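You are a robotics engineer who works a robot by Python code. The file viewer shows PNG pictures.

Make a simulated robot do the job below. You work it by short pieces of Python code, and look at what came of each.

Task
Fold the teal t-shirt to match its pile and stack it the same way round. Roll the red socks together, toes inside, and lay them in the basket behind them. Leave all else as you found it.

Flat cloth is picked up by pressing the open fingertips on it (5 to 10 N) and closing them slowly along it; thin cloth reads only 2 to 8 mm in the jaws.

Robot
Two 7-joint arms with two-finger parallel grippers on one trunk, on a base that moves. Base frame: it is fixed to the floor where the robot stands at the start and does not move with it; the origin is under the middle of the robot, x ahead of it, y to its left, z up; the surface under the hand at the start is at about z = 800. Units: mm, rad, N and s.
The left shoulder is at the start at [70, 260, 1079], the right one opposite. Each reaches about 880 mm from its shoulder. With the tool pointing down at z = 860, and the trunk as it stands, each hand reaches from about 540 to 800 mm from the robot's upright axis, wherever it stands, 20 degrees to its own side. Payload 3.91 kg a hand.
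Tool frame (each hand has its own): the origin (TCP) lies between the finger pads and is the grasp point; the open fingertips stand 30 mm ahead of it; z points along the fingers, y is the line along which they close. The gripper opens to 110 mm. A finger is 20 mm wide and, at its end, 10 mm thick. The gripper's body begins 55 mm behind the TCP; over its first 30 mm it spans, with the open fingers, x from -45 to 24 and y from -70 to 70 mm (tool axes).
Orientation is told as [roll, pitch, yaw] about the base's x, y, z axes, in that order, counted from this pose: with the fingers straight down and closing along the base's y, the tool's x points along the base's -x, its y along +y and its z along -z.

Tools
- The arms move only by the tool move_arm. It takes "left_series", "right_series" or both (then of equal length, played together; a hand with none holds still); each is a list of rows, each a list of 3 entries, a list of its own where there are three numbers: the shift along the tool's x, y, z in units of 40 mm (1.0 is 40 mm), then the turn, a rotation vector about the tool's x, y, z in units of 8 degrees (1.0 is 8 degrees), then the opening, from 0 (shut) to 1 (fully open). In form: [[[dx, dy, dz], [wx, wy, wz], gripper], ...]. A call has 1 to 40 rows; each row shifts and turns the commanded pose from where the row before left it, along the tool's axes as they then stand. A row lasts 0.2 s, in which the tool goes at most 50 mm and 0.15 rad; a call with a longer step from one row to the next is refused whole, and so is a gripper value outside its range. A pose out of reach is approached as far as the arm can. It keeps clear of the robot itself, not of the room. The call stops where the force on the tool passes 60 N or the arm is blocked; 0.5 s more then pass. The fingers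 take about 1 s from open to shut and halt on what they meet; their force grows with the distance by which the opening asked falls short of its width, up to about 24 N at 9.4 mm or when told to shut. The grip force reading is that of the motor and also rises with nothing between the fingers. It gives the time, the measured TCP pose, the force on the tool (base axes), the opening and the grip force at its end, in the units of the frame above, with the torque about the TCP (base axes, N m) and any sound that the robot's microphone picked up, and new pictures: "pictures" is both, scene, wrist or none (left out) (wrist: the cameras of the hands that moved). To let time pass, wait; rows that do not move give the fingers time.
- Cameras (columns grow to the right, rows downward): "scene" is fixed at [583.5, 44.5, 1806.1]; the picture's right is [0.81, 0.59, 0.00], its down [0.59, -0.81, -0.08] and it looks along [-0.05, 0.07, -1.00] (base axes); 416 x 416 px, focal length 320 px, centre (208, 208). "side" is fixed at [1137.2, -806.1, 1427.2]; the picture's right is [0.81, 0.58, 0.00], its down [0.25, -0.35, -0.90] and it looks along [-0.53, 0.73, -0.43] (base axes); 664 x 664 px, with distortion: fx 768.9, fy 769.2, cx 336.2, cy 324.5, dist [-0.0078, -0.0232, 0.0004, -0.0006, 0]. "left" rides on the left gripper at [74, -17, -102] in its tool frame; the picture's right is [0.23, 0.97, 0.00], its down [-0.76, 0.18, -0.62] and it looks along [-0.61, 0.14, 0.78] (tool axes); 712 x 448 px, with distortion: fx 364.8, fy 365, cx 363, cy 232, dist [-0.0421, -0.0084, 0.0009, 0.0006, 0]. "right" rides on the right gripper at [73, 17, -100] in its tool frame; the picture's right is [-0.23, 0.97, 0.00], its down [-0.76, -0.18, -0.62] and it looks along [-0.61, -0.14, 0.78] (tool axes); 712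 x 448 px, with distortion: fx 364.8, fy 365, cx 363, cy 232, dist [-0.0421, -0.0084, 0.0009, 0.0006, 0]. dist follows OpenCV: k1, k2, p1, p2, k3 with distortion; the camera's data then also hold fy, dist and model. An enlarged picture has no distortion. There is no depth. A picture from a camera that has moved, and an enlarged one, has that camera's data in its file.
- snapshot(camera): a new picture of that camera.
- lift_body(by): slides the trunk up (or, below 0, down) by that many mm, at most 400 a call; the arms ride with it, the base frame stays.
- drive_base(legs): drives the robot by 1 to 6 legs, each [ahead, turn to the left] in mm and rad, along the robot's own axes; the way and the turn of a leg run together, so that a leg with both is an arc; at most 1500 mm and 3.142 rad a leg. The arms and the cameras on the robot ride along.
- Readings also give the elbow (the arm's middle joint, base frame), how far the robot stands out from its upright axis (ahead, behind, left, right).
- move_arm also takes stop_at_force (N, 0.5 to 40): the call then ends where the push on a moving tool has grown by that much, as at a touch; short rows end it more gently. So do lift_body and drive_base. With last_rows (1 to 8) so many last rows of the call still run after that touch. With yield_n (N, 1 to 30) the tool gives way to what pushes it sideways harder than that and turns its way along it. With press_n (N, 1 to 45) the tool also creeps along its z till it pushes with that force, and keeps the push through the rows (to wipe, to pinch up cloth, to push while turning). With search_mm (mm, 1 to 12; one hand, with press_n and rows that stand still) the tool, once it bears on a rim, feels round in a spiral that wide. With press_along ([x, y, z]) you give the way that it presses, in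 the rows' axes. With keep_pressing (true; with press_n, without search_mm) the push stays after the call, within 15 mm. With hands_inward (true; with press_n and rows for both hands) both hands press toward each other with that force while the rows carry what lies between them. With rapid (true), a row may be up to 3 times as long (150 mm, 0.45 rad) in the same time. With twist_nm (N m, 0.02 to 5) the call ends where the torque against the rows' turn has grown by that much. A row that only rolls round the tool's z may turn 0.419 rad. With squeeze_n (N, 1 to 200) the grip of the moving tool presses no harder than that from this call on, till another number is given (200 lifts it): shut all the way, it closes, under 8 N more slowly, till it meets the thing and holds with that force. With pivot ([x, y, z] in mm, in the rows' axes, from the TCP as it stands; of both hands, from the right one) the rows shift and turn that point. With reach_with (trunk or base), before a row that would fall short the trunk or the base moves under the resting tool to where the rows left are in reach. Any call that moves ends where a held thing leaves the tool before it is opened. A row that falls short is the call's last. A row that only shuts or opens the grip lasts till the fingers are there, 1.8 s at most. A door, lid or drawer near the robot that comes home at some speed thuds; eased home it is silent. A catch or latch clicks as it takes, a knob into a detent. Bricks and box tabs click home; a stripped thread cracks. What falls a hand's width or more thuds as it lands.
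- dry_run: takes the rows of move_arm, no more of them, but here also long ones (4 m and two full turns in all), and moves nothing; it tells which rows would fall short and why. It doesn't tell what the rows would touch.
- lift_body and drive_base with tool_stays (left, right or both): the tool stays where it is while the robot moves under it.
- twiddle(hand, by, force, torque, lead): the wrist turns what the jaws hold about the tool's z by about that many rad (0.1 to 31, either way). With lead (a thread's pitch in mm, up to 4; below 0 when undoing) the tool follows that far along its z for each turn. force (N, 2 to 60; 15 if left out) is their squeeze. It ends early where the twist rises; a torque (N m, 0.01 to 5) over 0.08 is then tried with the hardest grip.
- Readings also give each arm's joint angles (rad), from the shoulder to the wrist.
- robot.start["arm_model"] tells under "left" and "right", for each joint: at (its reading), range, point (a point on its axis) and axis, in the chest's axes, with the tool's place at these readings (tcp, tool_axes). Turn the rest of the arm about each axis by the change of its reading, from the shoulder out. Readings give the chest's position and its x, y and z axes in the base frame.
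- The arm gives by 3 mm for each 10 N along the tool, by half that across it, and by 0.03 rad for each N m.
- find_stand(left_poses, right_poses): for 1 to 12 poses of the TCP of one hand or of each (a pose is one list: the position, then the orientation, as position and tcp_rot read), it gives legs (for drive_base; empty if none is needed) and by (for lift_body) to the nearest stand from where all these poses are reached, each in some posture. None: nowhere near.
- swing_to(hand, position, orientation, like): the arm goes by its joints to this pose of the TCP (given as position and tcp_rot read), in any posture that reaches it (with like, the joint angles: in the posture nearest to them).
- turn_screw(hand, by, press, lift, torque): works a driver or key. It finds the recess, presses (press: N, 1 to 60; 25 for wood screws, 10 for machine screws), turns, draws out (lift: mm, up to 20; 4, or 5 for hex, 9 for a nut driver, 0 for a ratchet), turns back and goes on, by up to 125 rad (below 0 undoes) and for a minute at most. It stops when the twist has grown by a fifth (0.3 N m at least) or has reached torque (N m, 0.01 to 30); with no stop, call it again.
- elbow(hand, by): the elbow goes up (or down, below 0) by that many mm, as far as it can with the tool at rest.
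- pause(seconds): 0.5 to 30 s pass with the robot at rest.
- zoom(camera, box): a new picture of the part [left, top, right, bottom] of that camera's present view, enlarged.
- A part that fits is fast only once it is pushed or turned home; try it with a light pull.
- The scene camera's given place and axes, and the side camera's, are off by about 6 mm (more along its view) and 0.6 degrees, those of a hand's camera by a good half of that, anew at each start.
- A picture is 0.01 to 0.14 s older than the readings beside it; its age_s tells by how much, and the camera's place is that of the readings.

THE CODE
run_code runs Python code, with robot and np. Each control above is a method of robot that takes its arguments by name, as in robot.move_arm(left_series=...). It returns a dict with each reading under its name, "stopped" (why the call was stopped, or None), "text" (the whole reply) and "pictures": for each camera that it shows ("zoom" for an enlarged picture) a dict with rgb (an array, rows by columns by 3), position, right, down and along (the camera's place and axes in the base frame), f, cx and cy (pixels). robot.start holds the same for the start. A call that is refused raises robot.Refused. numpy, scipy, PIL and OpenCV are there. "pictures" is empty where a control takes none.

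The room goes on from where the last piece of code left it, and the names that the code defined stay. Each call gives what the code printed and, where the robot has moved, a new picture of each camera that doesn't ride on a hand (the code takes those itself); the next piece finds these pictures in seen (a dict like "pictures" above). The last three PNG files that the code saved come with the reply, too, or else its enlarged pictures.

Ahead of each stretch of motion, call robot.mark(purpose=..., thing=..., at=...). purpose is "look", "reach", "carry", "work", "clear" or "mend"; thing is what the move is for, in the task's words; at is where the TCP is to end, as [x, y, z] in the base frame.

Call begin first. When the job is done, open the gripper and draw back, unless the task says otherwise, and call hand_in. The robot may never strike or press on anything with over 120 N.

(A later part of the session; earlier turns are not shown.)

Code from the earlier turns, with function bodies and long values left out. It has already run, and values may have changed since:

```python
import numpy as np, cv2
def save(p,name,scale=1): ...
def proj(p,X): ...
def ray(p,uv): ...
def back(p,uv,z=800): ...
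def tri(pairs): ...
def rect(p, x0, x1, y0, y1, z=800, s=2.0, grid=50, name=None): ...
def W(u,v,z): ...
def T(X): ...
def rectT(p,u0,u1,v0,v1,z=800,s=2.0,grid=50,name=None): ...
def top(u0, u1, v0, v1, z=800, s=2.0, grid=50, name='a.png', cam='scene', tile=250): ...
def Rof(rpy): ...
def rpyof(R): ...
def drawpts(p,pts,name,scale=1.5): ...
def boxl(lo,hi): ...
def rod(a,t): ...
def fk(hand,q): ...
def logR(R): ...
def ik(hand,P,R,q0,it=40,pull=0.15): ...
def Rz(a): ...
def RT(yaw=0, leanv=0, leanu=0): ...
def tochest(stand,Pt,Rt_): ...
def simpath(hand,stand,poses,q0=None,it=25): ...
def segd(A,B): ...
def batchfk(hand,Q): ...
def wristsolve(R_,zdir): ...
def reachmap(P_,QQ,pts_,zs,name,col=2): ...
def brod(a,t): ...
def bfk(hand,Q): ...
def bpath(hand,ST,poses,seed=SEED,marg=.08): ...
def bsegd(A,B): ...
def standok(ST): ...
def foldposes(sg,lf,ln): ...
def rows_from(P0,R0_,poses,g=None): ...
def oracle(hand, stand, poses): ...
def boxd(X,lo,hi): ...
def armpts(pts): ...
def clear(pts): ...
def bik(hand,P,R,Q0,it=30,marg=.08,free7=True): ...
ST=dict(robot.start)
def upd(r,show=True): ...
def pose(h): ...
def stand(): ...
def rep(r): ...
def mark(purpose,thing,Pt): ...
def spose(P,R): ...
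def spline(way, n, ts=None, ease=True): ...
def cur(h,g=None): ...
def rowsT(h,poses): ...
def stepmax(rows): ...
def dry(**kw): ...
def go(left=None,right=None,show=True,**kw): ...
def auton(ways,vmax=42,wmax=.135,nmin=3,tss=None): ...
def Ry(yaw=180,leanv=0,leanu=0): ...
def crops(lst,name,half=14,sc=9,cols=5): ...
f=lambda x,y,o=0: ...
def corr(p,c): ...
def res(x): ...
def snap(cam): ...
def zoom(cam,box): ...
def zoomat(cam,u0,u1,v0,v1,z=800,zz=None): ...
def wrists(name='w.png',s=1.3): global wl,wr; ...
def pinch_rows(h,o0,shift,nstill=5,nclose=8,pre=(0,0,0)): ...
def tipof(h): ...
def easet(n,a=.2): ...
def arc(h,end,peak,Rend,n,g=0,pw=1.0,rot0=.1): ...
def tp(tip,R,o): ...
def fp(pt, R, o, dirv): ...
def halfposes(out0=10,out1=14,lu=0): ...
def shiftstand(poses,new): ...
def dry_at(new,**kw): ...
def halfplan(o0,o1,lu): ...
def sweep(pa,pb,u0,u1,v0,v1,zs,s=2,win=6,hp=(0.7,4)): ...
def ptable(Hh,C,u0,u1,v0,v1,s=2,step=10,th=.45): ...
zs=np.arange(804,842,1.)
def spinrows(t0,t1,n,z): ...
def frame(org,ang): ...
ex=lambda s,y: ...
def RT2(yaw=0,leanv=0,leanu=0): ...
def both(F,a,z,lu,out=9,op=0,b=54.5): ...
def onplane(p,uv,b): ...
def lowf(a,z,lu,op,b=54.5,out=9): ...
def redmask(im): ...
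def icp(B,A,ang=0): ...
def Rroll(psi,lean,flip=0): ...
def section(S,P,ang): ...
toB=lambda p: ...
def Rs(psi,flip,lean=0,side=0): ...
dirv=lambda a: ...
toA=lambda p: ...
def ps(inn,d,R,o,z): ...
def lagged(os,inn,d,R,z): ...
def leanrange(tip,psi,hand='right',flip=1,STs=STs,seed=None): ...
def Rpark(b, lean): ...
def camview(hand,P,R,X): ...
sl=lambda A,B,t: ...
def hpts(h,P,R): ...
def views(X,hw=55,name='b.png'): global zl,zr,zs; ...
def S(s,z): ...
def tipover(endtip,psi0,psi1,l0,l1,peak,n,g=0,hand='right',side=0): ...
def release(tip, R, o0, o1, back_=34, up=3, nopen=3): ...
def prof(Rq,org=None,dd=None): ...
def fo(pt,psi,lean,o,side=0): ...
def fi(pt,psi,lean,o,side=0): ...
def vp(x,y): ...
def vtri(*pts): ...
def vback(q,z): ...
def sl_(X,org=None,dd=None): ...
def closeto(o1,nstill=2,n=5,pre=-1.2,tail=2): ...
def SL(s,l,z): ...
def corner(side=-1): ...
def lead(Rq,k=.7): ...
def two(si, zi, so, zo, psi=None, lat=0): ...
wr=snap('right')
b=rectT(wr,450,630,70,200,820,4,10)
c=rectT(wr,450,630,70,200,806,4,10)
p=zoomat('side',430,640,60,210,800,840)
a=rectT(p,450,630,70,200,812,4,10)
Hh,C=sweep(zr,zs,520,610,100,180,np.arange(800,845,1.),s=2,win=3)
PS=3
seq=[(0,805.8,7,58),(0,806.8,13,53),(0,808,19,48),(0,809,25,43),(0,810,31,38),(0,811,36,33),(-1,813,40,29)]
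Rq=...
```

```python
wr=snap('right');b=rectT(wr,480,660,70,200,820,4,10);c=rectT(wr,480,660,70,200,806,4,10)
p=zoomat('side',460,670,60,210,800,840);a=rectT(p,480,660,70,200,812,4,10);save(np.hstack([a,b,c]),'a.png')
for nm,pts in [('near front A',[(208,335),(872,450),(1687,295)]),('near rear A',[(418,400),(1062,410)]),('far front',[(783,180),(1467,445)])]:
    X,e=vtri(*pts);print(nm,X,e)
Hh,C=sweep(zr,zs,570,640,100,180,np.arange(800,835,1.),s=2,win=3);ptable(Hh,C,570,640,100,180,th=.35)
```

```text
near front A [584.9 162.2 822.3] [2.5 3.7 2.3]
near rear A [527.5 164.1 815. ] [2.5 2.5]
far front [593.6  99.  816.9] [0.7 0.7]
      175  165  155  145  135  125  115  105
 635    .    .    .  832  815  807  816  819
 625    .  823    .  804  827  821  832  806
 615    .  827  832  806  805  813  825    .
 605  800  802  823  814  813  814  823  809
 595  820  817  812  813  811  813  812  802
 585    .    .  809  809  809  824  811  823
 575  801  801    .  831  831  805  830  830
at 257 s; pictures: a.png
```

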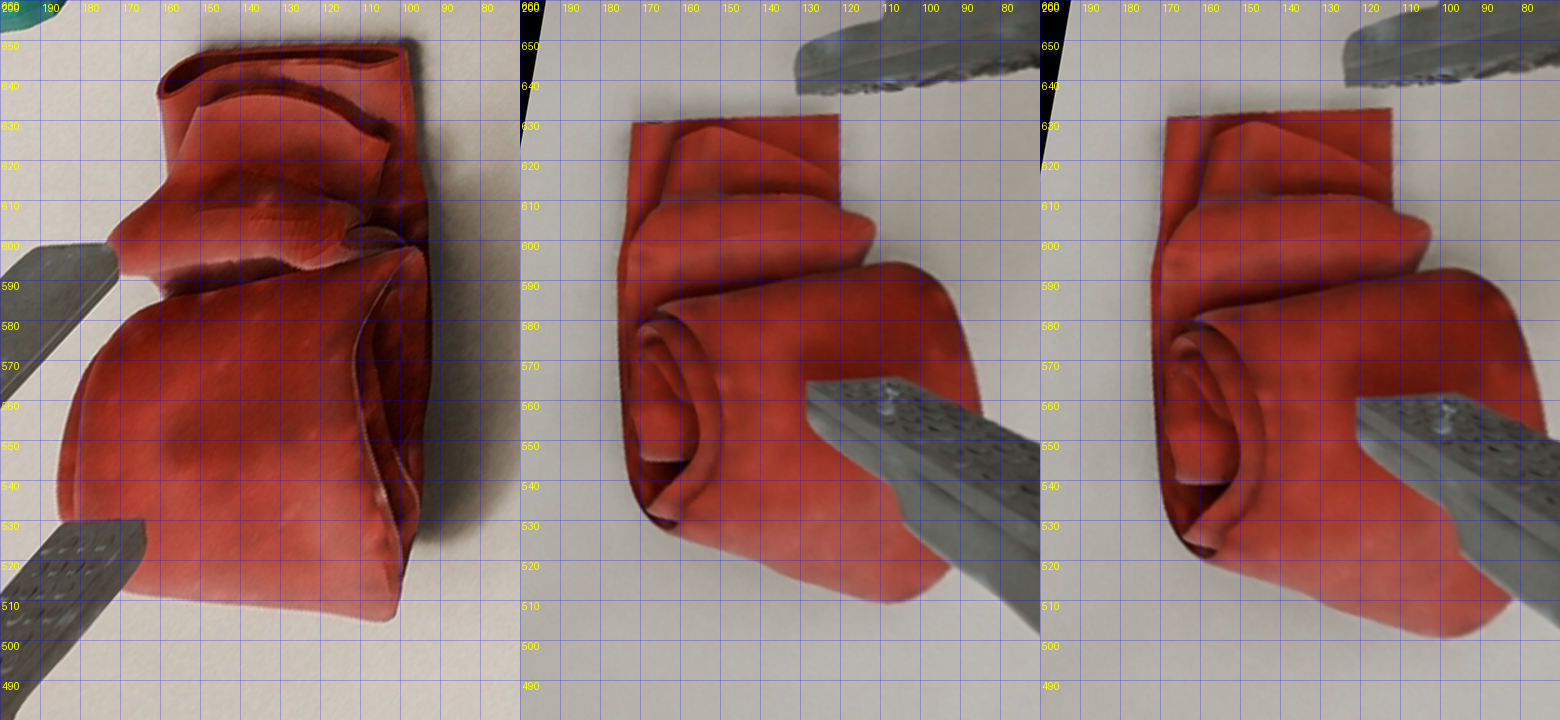

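```python
N0=np.array([589.5,134,0.]);PS=4;d=dirv(PS)
print(sl_(corner(-1)),sl_(corner(1)))
Rq=[two(*x) for x in [(32,851,-34,850),(18,852,-56,851),(7,848,-75,847),(2,837,-82,836),(0.5,825,-83,824),(0,814,-82,813),(0,806.5,-78,807),(0,805.3,-70,807)]]
mark('reach','red socks: the roll',Rq[-1][0])
go(right=lead(Rq,.5),show=False)
seq=[(0,805.3,2,63),(-2,805.8,8,58),(-6,806.8,14,53),(-13,807.8,20,48),(-22,808.8,26,43),(-33,809.8,31,38),(-44,810.8,36,33),(-54,812,40,28),(-62,816,44,24),(-66,822,48,22),(-65,827,52,22),(-60,829,56,22),(-54,828,58,22)]
Rq=lead([fi(S(s,z),PS,l,o) for s,z,l,o in seq],.5);print(stepmax(rowsT('right',Rq)))
mark('work','red socks: roll on',Rq[-1][0])
if 'every row' in dry(right=Rq)['text']:
    go(right=Rq);views((535,131,830),56)
```

```text
[-14.    1.5 849.5] [4.370e+01 5.000e-01 8.518e+02]
(np.float64(7.1), np.float64(0.105))
dry: every row is in reach
t 261.6 stopped None stand [  25.3   69.8   40.2 1161.4]
  left [509.1 441.4 926.5] z [-0.14 -0.39 -0.91] x [ 0.31  0.86 -0.41] open 109.9 grip 0.1 F [ 1.1  0.5 -0.4] q [ 1.75 -0.34 -2.54  0.6  -0.84  1.33  0.23]
  right [555.2 131.7 851.3] z [-0.85 -0.05 -0.53] x [-0.06  1.   -0.  ] open 21.4 grip 2.1 F [-0.  -0.3 -0.2] q [ 1.64  0.55 -2.37  1.28 -1.19  1.25 -1.97]
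  * right joints allow a turn about the tool's z of [5.061, -1.222]
  * stops so far 1
at 262 s; pictures: scene, side, b.png
```

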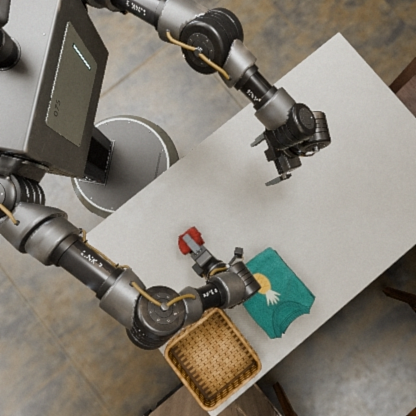

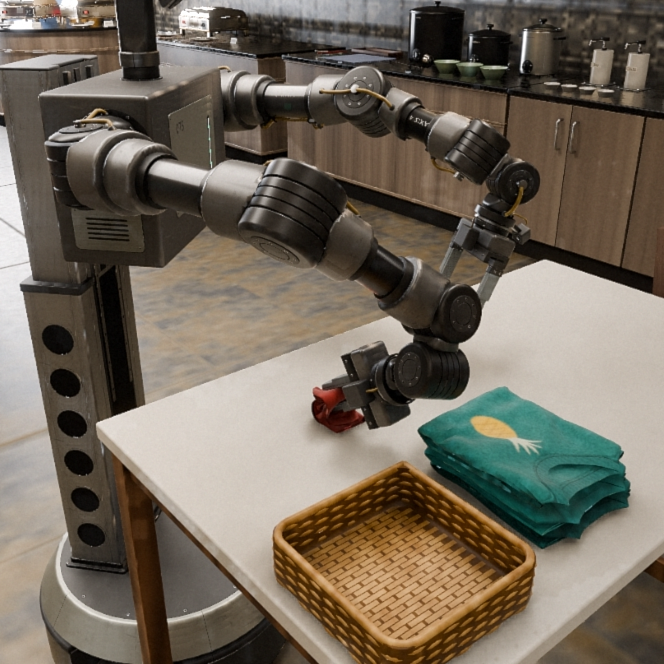

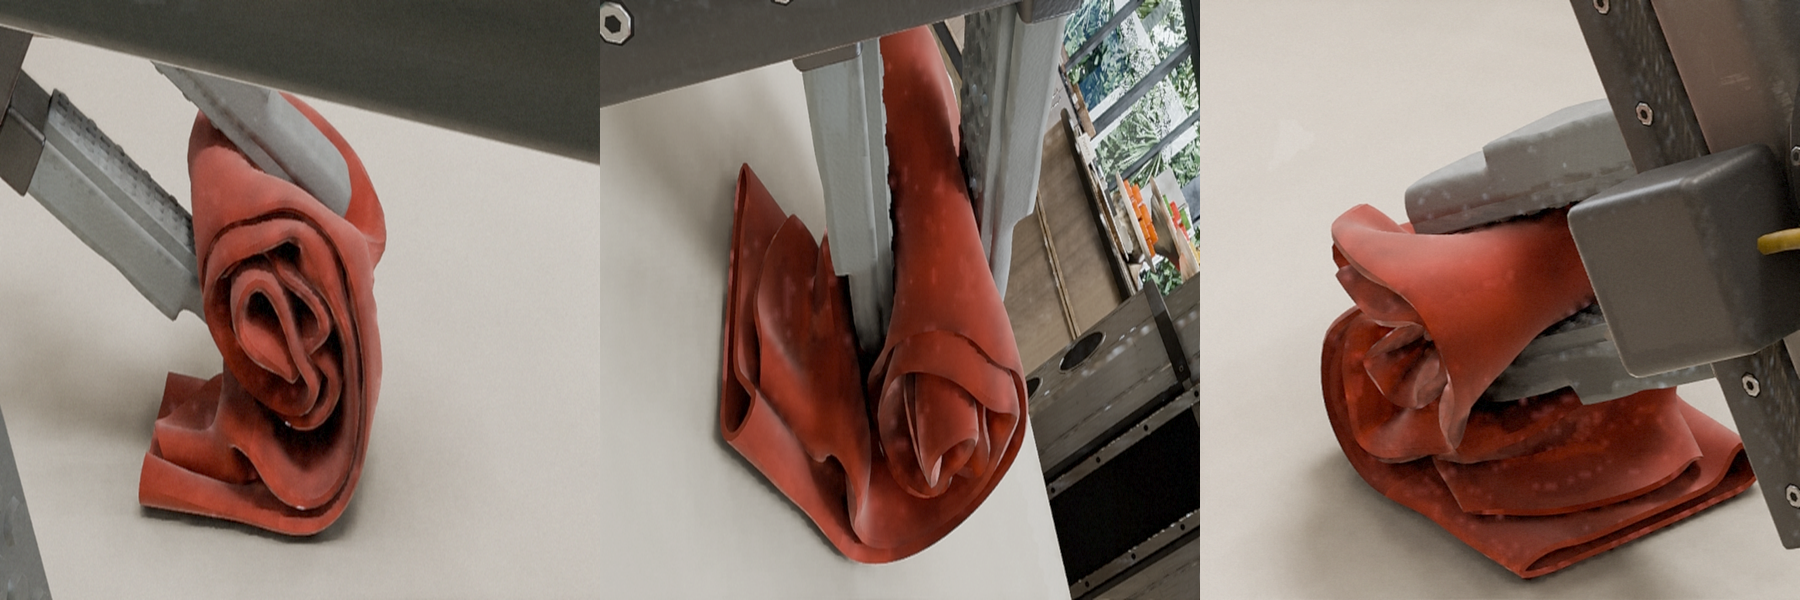

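```python
print(np.round(corner(1),1),np.round(corner(-1),1))
for nm,pts in [('cuff left',[(141,503),(728,440),(1760,478)]),('cuff right',[(168,375),(746,165),(1530,576)]),('ear left',[(232,445),(832,458)]),('core bottom left',[(300,425),(925,495)]),('top left',[(290,210),(940,335)])]:
    X,e=vtri(*pts);print(nm,X,e)
print(vback((315,535),801))
```

```text
[535.4 130.4 826.4] [524.1 129.8 844.6]
cuff left [575.9 159.6 801.7] [1.6 2.6 1.4]
cuff right [573.8 104.3 802.7] [1.4 2.9 1.8]
ear left [552.3 161.7 814.4] [0.7 0.7]
core bottom left [533.  169.3 825.1] [3.6 3.6]
top left [538.3 146.3 846.8] [4.6 4.6]
[529.9 170.  801. ]
at 262 s; pictures: none, as the robot has not moved
```

```python
def U_(u,z): return np.array([u,130.4+(u-535.4)*np.tan(np.radians(4)),z])
Rq=[fi(U_(u,z),PS,l,o) for u,z,l,o in [(540,828,58,22),(546,827,58,22),(550,825,57,22)]]
Rq+=lead([fi(U_(u,z),PS,l,o) for u,z,l,o in [(553,826,53,26),(561,827,46,31),(572,827,38,35),(584,827,30,38),(595,826.5,22,41),(604,826,14,43),(610,825.5,7,45),(613,825.5,1,46)]],.4)
print(stepmax(rowsT('right',Rq)))
if 'every row' in dry(right=Rq)['text']:
    go(right=Rq);views((560,132,820),58)
```

```text
(np.float64(6.1), np.float64(0.14))
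dry: every row is in reach
t 264.3 stopped None stand [  25.3   69.8   40.2 1161.4]
  left [508.8 441.  926.8] z [-0.14 -0.39 -0.91] x [ 0.31  0.86 -0.41] open 109.9 grip 0.0 F [1.4 0.6 0. ] q [ 1.75 -0.34 -2.54  0.6  -0.84  1.33  0.23]
  right [591.1 134.3 856.4] z [-0.01  0.   -1.  ] x [-0.08  1.    0.  ] open 46.5 grip 0.1 F [ 0.3  0.2 -0.1] q [ 1.83  0.76 -2.15  1.98 -1.13  0.03 -1.35]
  * right joints allow a turn about the tool's z of [4.363, -1.745]
  * stops so far 1
at 264 s; pictures: scene, side, b.png
```

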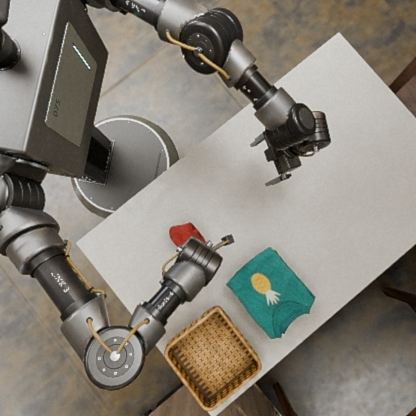

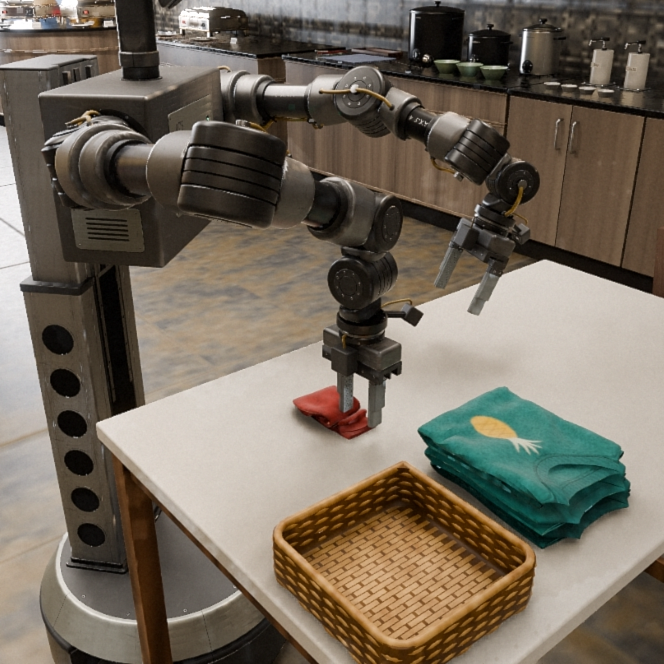

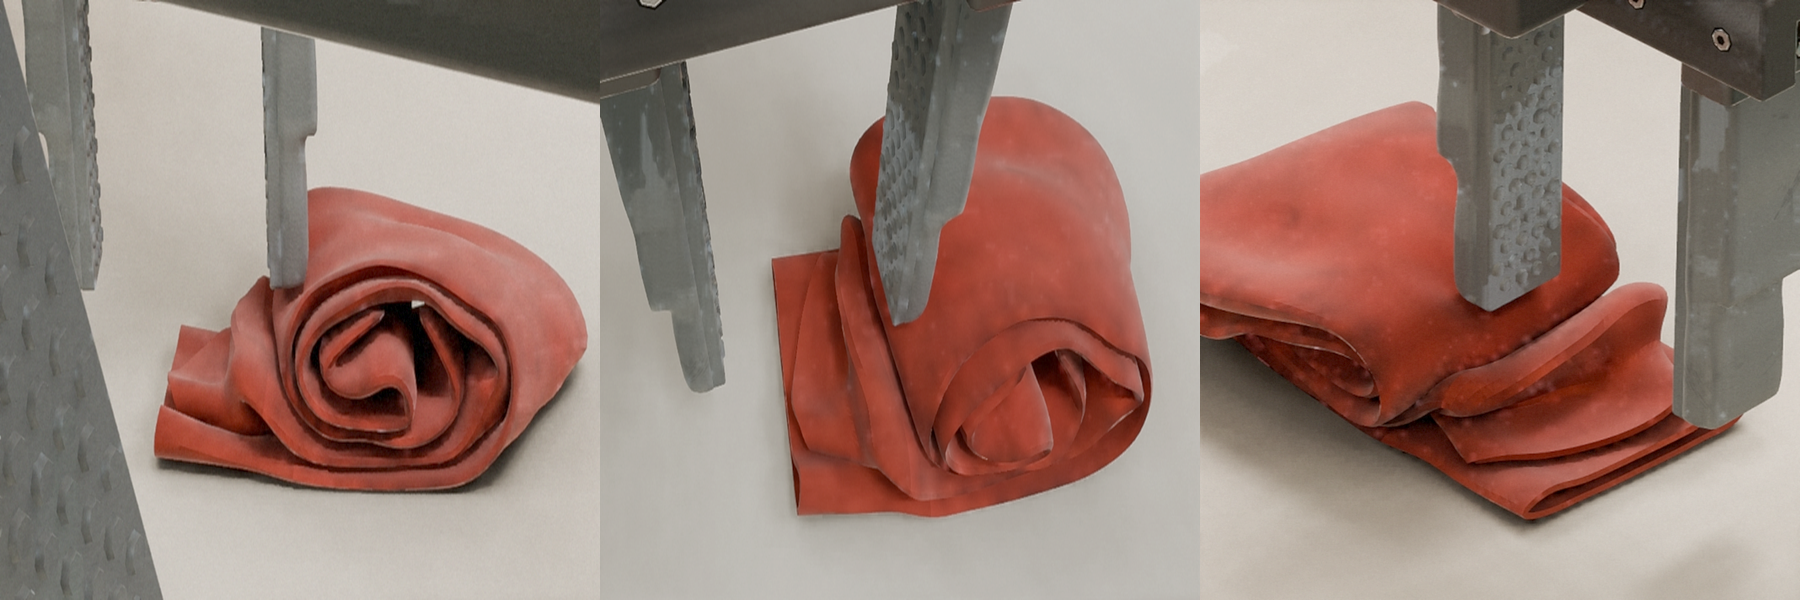

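```python
Rq=[fo(U_(u,z),PS,l,o) for u,z,l,o in [(568,834,0,46),(562,846,-3,47),(545,854,-8,48),(520,855,-14,50),(495,850,-19,52),(478,845,-22,54)]]
mark('mend','red socks: the heel fold of the roll',Rq[-1][0])
go(right=Rq);views((525,130,820),62)
wr=snap('right');b=rectT(wr,450,620,70,200,820,4,10)
p=zoomat('side',440,630,60,210,800,840);a=rectT(p,450,620,70,200,815,4,10);save(np.hstack([a,b]),'a.png')
```

```text
t 266.2 stopped None stand [  25.2   69.8   40.2 1162.6]
  left [509.7 440.  926.7] z [-0.14 -0.39 -0.91] x [ 0.31  0.86 -0.41] open 109.9 grip 0.0 F [ 1.5 -0.1 -0.3] q [ 1.75 -0.34 -2.54  0.59 -0.84  1.33  0.23]
  right [493.5 127.2 882.4] z [ 0.37  0.02 -0.93] x [-0.07  1.   -0.  ] open 52.5 grip 0.1 F [ 0.3 -0.  -0.5] q [ 2.08  0.14 -2.56  2.51 -0.96 -0.46 -0.42]
  * right joints allow a turn about the tool's z of [0.0, 0.0]
  * stops so far 1
at 266 s; pictures: scene, side, b.png, a.png
```

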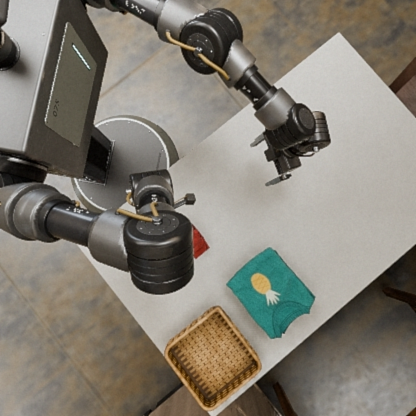

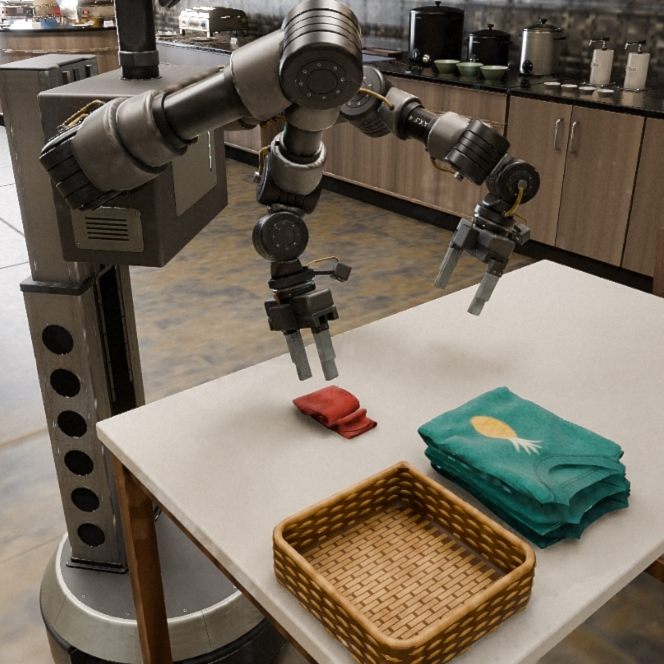

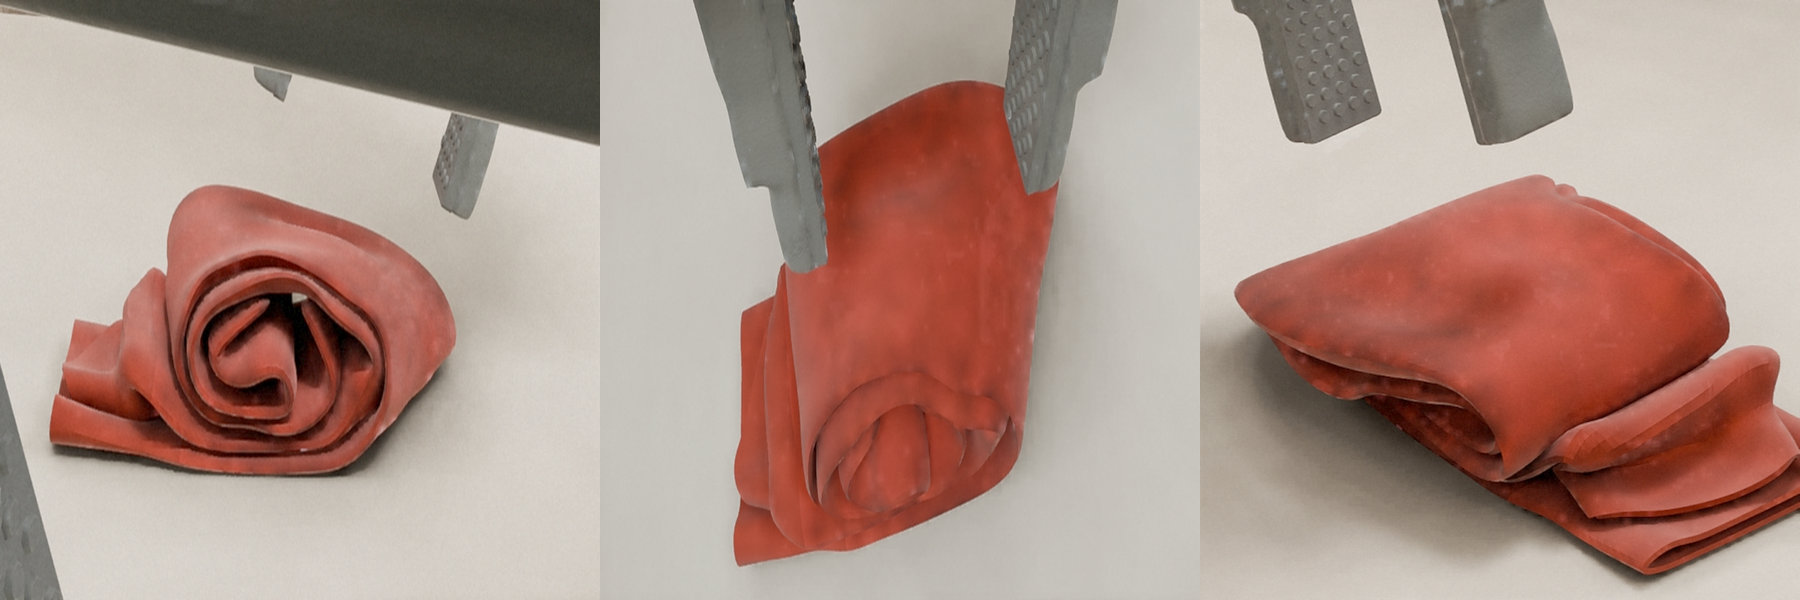

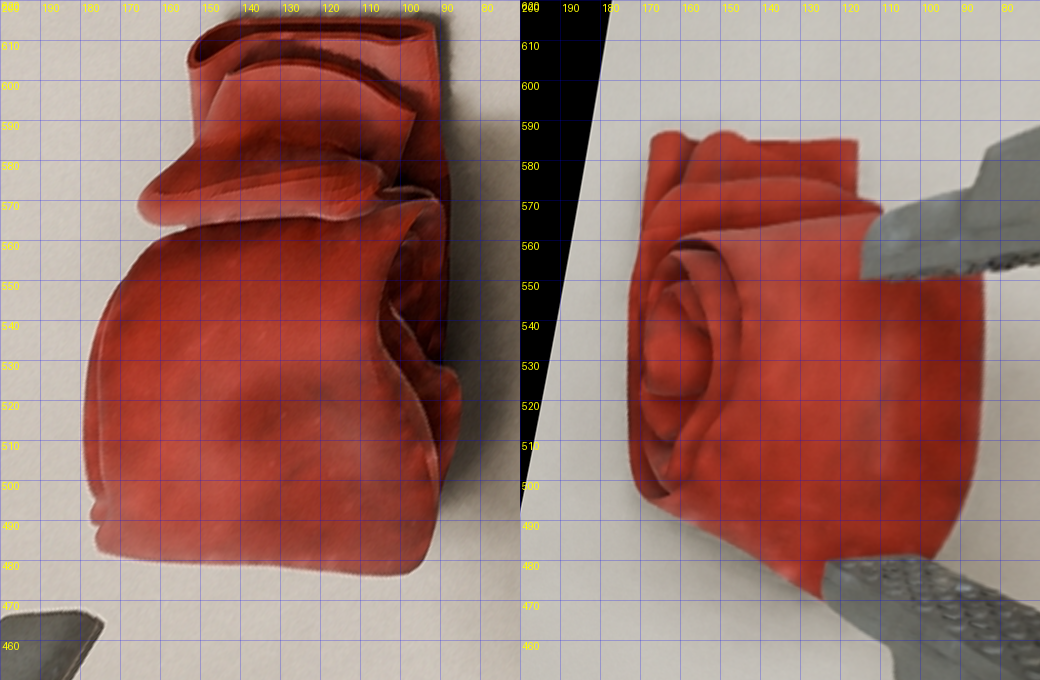

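```python
N0=np.array([563.5,131,0.]);PS=3;d=dirv(PS)
Rq=[two(*x) for x in [(-20,858,-84,843),(-6,848,-81,838),(0.5,836,-78,831),(1,825,-73,824),(0.5,817,-66,818),(0,811,-58,813.5),(-0.5,808.5,-50,811.5),(-2.5,808.5,-42,811.5),(-5.5,808.5,-35,811.5),(-8,809,-28.5,811.5),(-9,809,-26.5,811.5),(-9,809,-26.5,811.5)]]
Rq=lead(Rq,.5);print(stepmax(rowsT('right',Rq)))
mark('mend','red socks: the core of the roll',Rq[-1][0])
if 'every row' in dry(right=Rq)['text']:
    go(right=Rq);views((540,130,822),58)
```

```text
(np.float64(13.3), np.float64(0.151))
dry: every row is in reach
Traceback (most recent call last):
  File "code138", line 6, in <module>
    go(right=Rq);views((540,130,822),58)
    ~~^^^^^^^^^^
  File "code17", line 27, in go
    r=robot.move_arm(**a,**kw)
Refused: row 1 steps farther than a row can; nothing moved
at 266 s; pictures: scene, side
```

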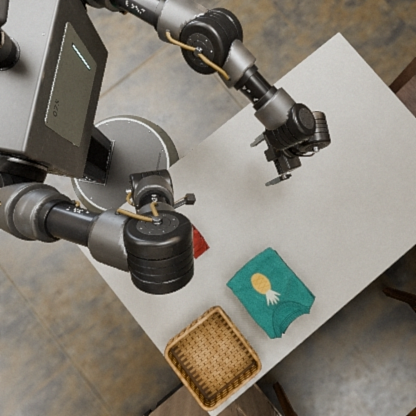

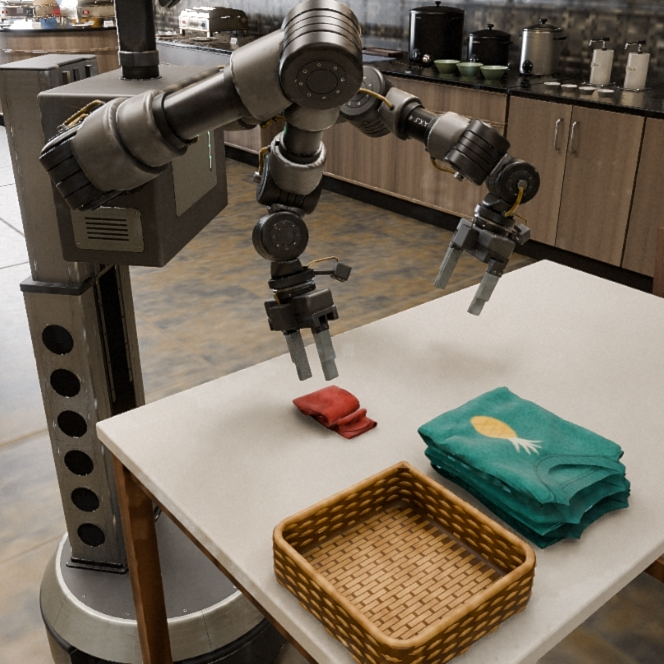

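```python
Rq=[two(*x) for x in [(-29,862,-85,844),(-18,857,-84,843),(-6,848,-81,838),(0.5,836,-78,831),(1,825,-73,824),(0.5,817,-66,818),(0,811,-58,813.5),(-0.5,808.5,-50,811.5),(-2.5,808.5,-42,811.5),(-5.5,808.5,-35,811.5),(-8,809,-28.5,811.5),(-9,809,-26.5,811.5),(-9,809,-26.5,811.5)]]
Rq=lead(Rq,.5);print(stepmax(rowsT('right',Rq)))
go(right=Rq);views((540,130,822),58)
```

```text
(np.float64(11.8), np.float64(0.102))
t 269.0 stopped None stand [  25.2   69.8   40.2 1163.3]
  left [508.5 440.8 927. ] z [-0.14 -0.39 -0.91] x [ 0.31  0.86 -0.41] open 109.9 grip 0.1 F [ 1.3  0.4 -0.2] q [ 1.75 -0.34 -2.54  0.59 -0.83  1.33  0.23]
  right [547.4 130.7 842.1] z [-0.14 -0.01 -0.99] x [-0.06  1.    0.  ] open 18.5 grip 3.4 F [-0.6 -0.5  3.7] q [ 1.81  0.75 -2.18  2.03 -1.05  0.1  -1.28]
  * right joints allow a turn about the tool's z of [4.189, -1.745]
  * stops so far 1
at 269 s; pictures: scene, side, b.png
```

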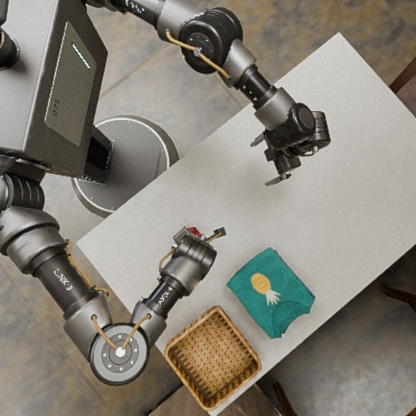

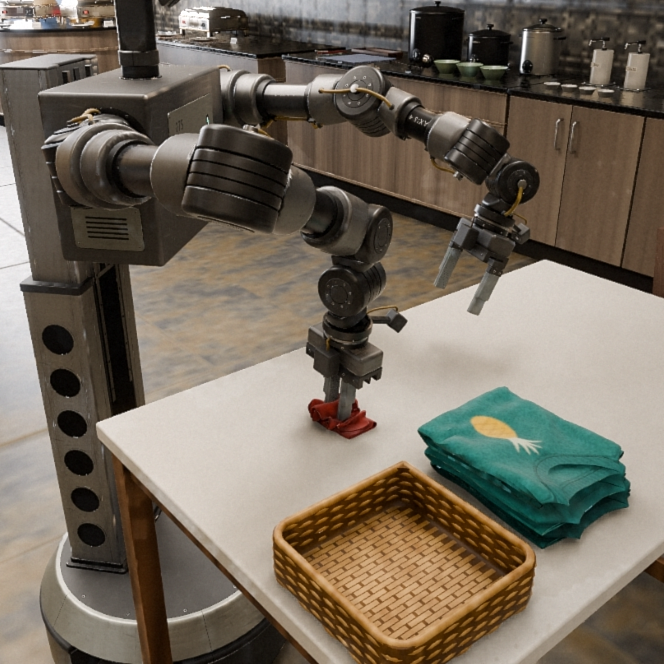

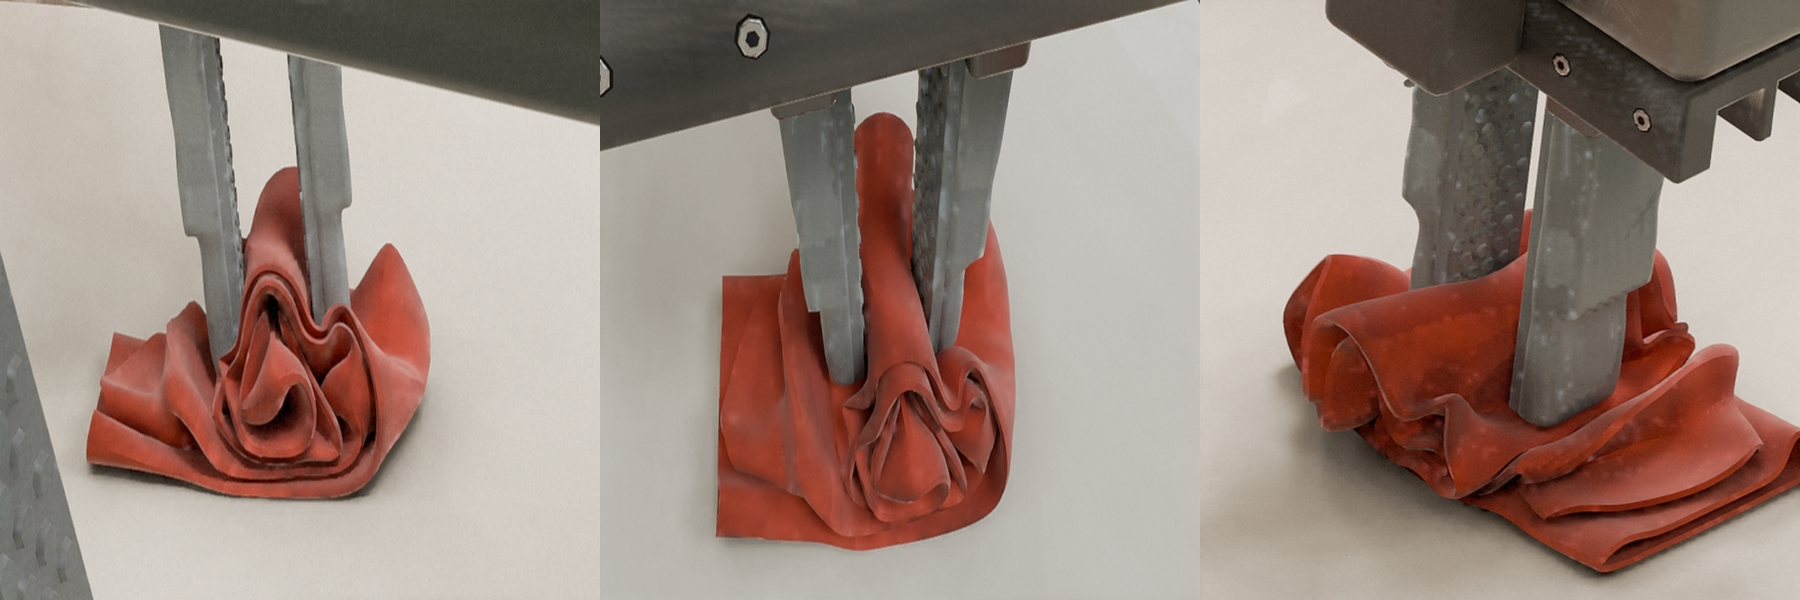

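```python
t0=tipof('right');print(np.round(t0,1))
way=[(0,0,816,3,10),(-2,0,825,3,13),(-9,0.5,832,2,16),(-22,2,836,0,19),(-39,6,837,-3,22),(-56,12,836,-7,24),(-70,18,834,-11,26),(-80,23,830,-14,27),(-84,25,825,-15,28),(-84,25,821.5,-15,28)]
Rq=[tp(np.array([t0[0]+du,t0[1]+dv,z]),Rs(ps,1,l),17.5) for du,dv,z,ps,l in way]
print(stepmax(rowsT('right',Rq)))
mark('mend','red socks: take up the slack',Rq[-1][0])
if 'every row' in dry(right=Rq)['text']:
    go(right=Rq);views((470,154,820),66)
```

```text
[543.2 130.5 812.4]
(np.float64(17.0), np.float64(0.078))
dry: every row is in reach
t 270.0 stopped stopped in row 4 (right hand): the held thing left the tool; the commanded pose is now the measured one stand [  25.3   69.8   40.2 1163.3]
  left [508.9 440.9 926.9] z [-0.14 -0.39 -0.91] x [ 0.31  0.86 -0.41] open 109.9 grip 0.0 F [ 1.   0.4 -0.3] q [ 1.75 -0.34 -2.54  0.59 -0.83  1.33  0.23]
  right [534.7 131.7 862.6] z [-0.31 -0.   -0.95] x [-0.  1. -0.] open 17.8 grip 1.2 F [ 0.5  0.1 -0.3] q [ 1.82  0.78 -2.15  1.98 -1.05  0.31 -1.28]
  * right joints allow a turn about the tool's z of [4.189, -1.745]
  * stops so far 1
at 271 s; pictures: scene, side, b.png
```

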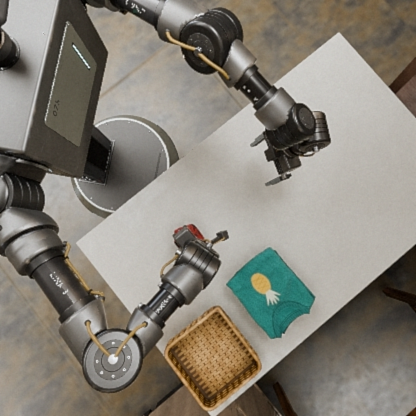

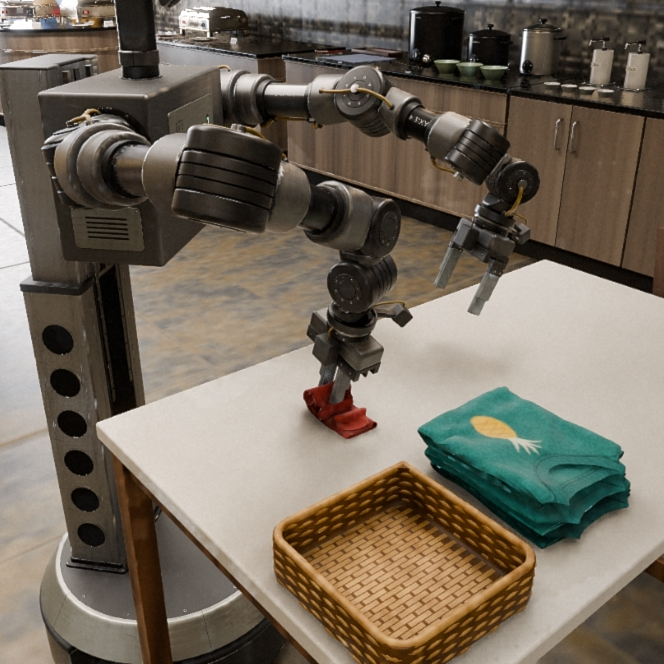

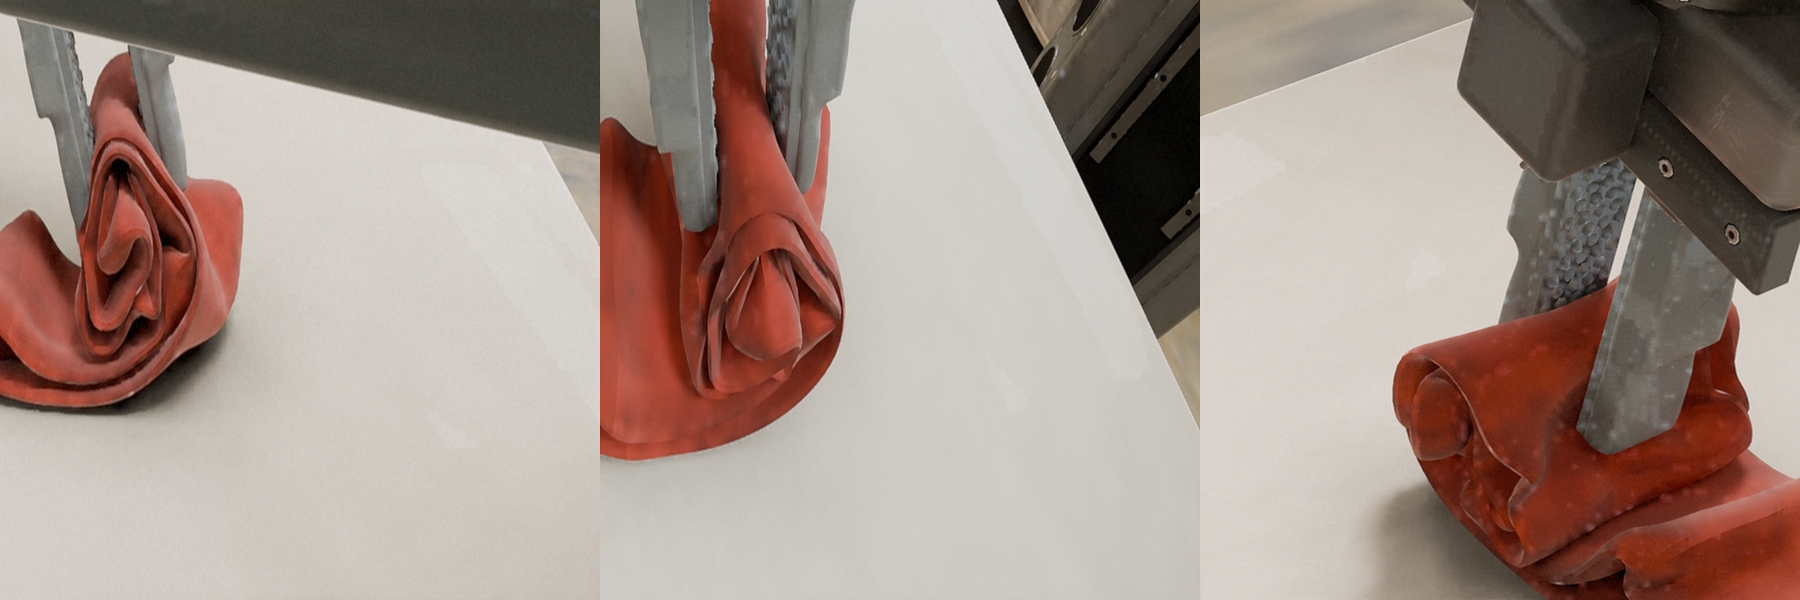

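```python
views((535,131,825),58)
```

```text
at 272 s; pictures: b.png
```

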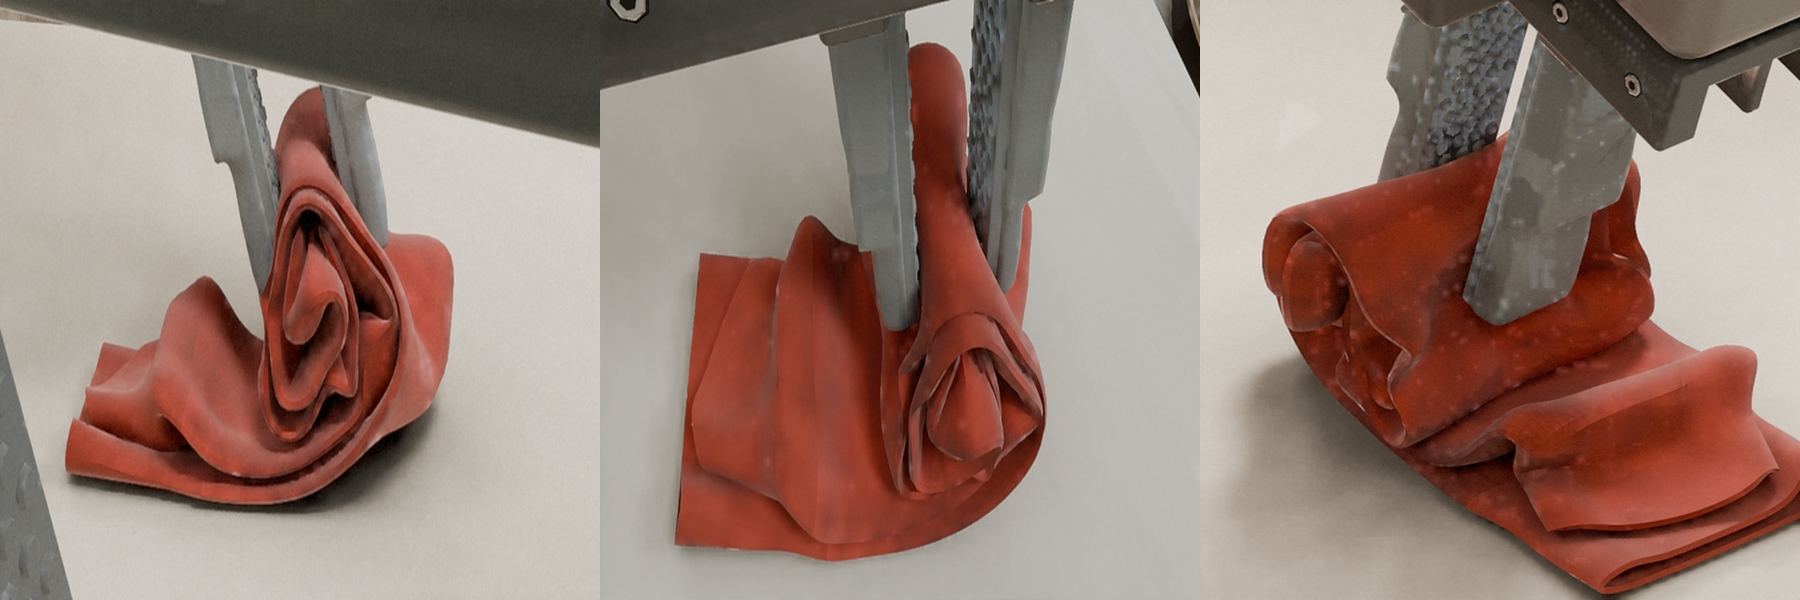

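```python
t0=tipof('right');print(np.round(t0,1))
way=[(524,132,834,0,19,12),(516,134,835,-1,20,12),(500,139,836,-4,21,12),(481,145,836,-8,23,12),(463,151,836,-12,25,12),(451,155,836,-14,28,12),(449,156,836,-14,32,12),(455,154.5,836,-14,37,12),(466,151.7,834,-14,43,12),(478,148.7,830.5,-14,49,12),(488,146.2,827,-14,53,12),(494,144.7,824.5,-14,55,12)]
Rq=[tp(np.array([u,v,z]),Rs(ps,1,l),o) for u,v,z,ps,l,o in way]
print(stepmax(rowsT('right',Rq)))
mark('work','red socks: roll on',Rq[-1][0])
if 'every row' in dry(right=Rq)['text']:
    go(right=Rq);views((485,148,820),58)
```

```text
[525.3 131.6 834.1]
(np.float64(18.8), np.float64(0.105))
dry: every row is in reach
t 274.6 stopped None stand [  25.2   69.8   40.2 1163.3]
  left [509.  440.8 926.9] z [-0.14 -0.39 -0.91] x [ 0.31  0.86 -0.41] open 109.9 grip 0.1 F [ 1.4  0.5 -0.1] q [ 1.75 -0.34 -2.54  0.59 -0.84  1.33  0.23]
  right [518.4 138.8 841.7] z [-0.79  0.2  -0.57] x [0.24 0.97 0.  ] open 13.9 grip 4.8 F [-0.3 -0.2  0.1] q [ 1.56  0.86 -2.09  1.64 -0.85  0.9  -1.34]
  * right joints allow a turn about the tool's z of [4.538, -1.92]
  * stops so far 1
at 275 s; pictures: scene, side, b.png
```

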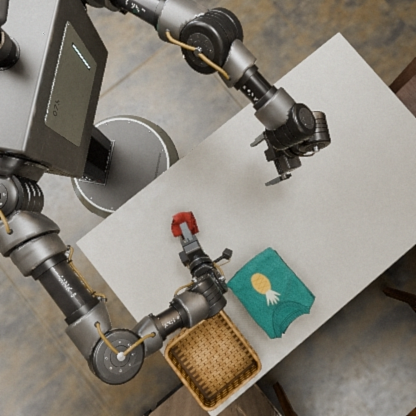

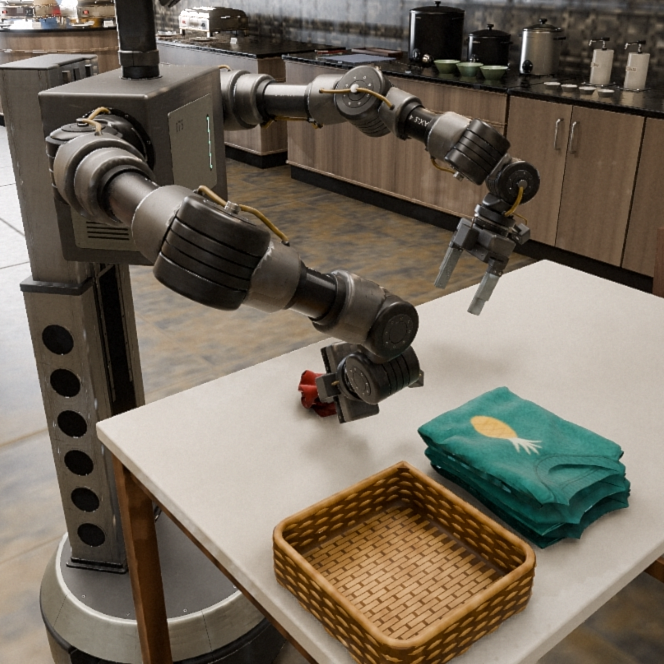

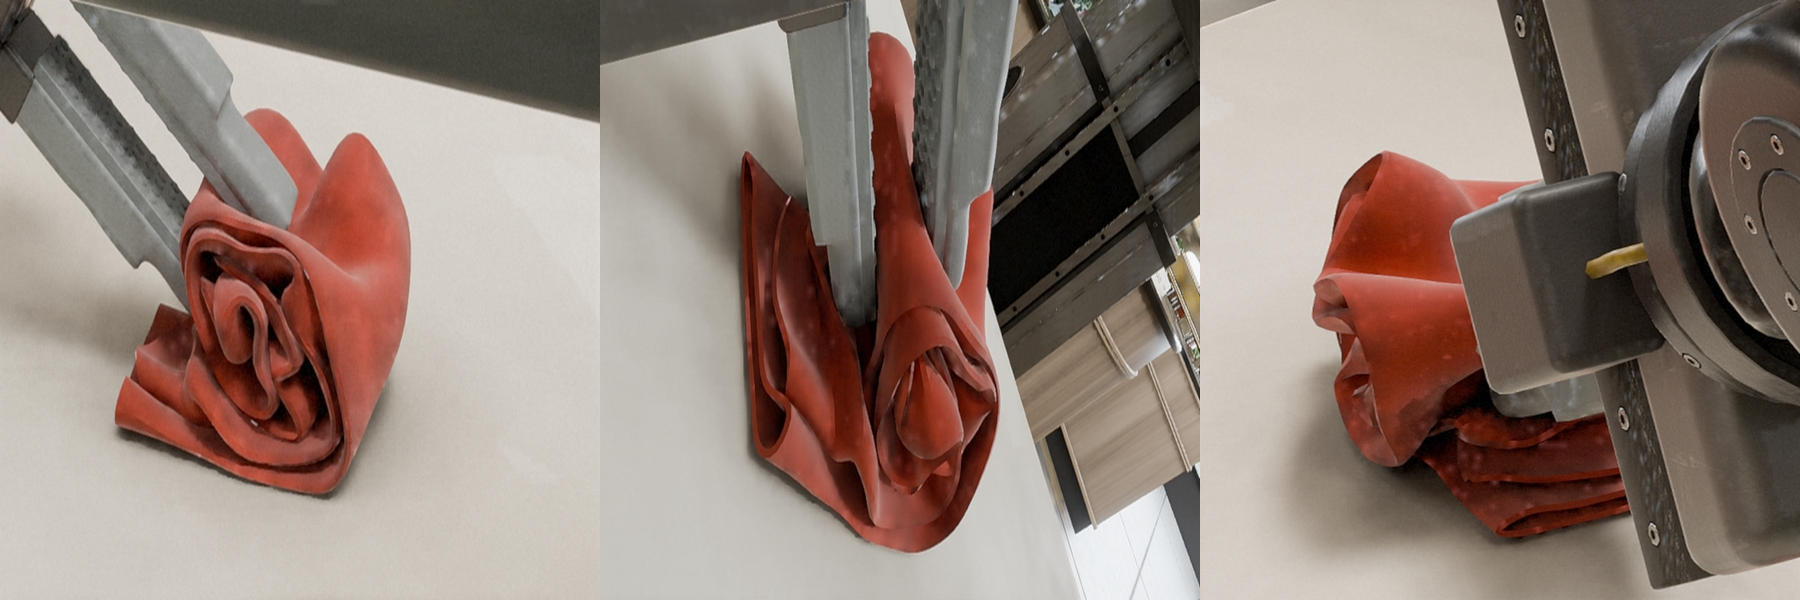

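```python
c=corner(-1);print(np.round(c,1));N0=np.array([c[0],c[1],0]);PS=-14;d=dirv(PS)
Rq=lead([fo(S(s,z),PS,l,o) for s,z,l,o in [(3,831,55,12),(6,833,51,17),(9,833.5,44,20),(12,833,36,24),(15,832,28,29),(17,830,20,34),(19,827,12,38),(20,824,5,40)]],.4)
print(stepmax(rowsT('right',Rq)))
go(right=Rq);views((497,144,820),58)
```

```text
[490.7 145.8 830.2]
(np.float64(4.2), np.float64(0.14))
t 276.6 stopped None stand [  25.3   69.8   40.2 1163.5]
  left [508.5 441.5 926.8] z [-0.14 -0.39 -0.91] x [ 0.31  0.86 -0.41] open 109.9 grip 0.1 F [1.3 0.2 0. ] q [ 1.75 -0.34 -2.54  0.59 -0.83  1.33  0.23]
  right [531.2 136.3 852.3] z [-0.09  0.02 -1.  ] x [ 0.24  0.97 -0.  ] open 38.6 grip 0.5 F [ 0.  -0.1  0.1] q [ 1.82  0.74 -2.14  2.13 -1.08  0.01 -0.87]
  * right joints allow a turn about the tool's z of [3.84, -2.094]
  * stops so far 1
at 277 s; pictures: scene, side, b.png
```

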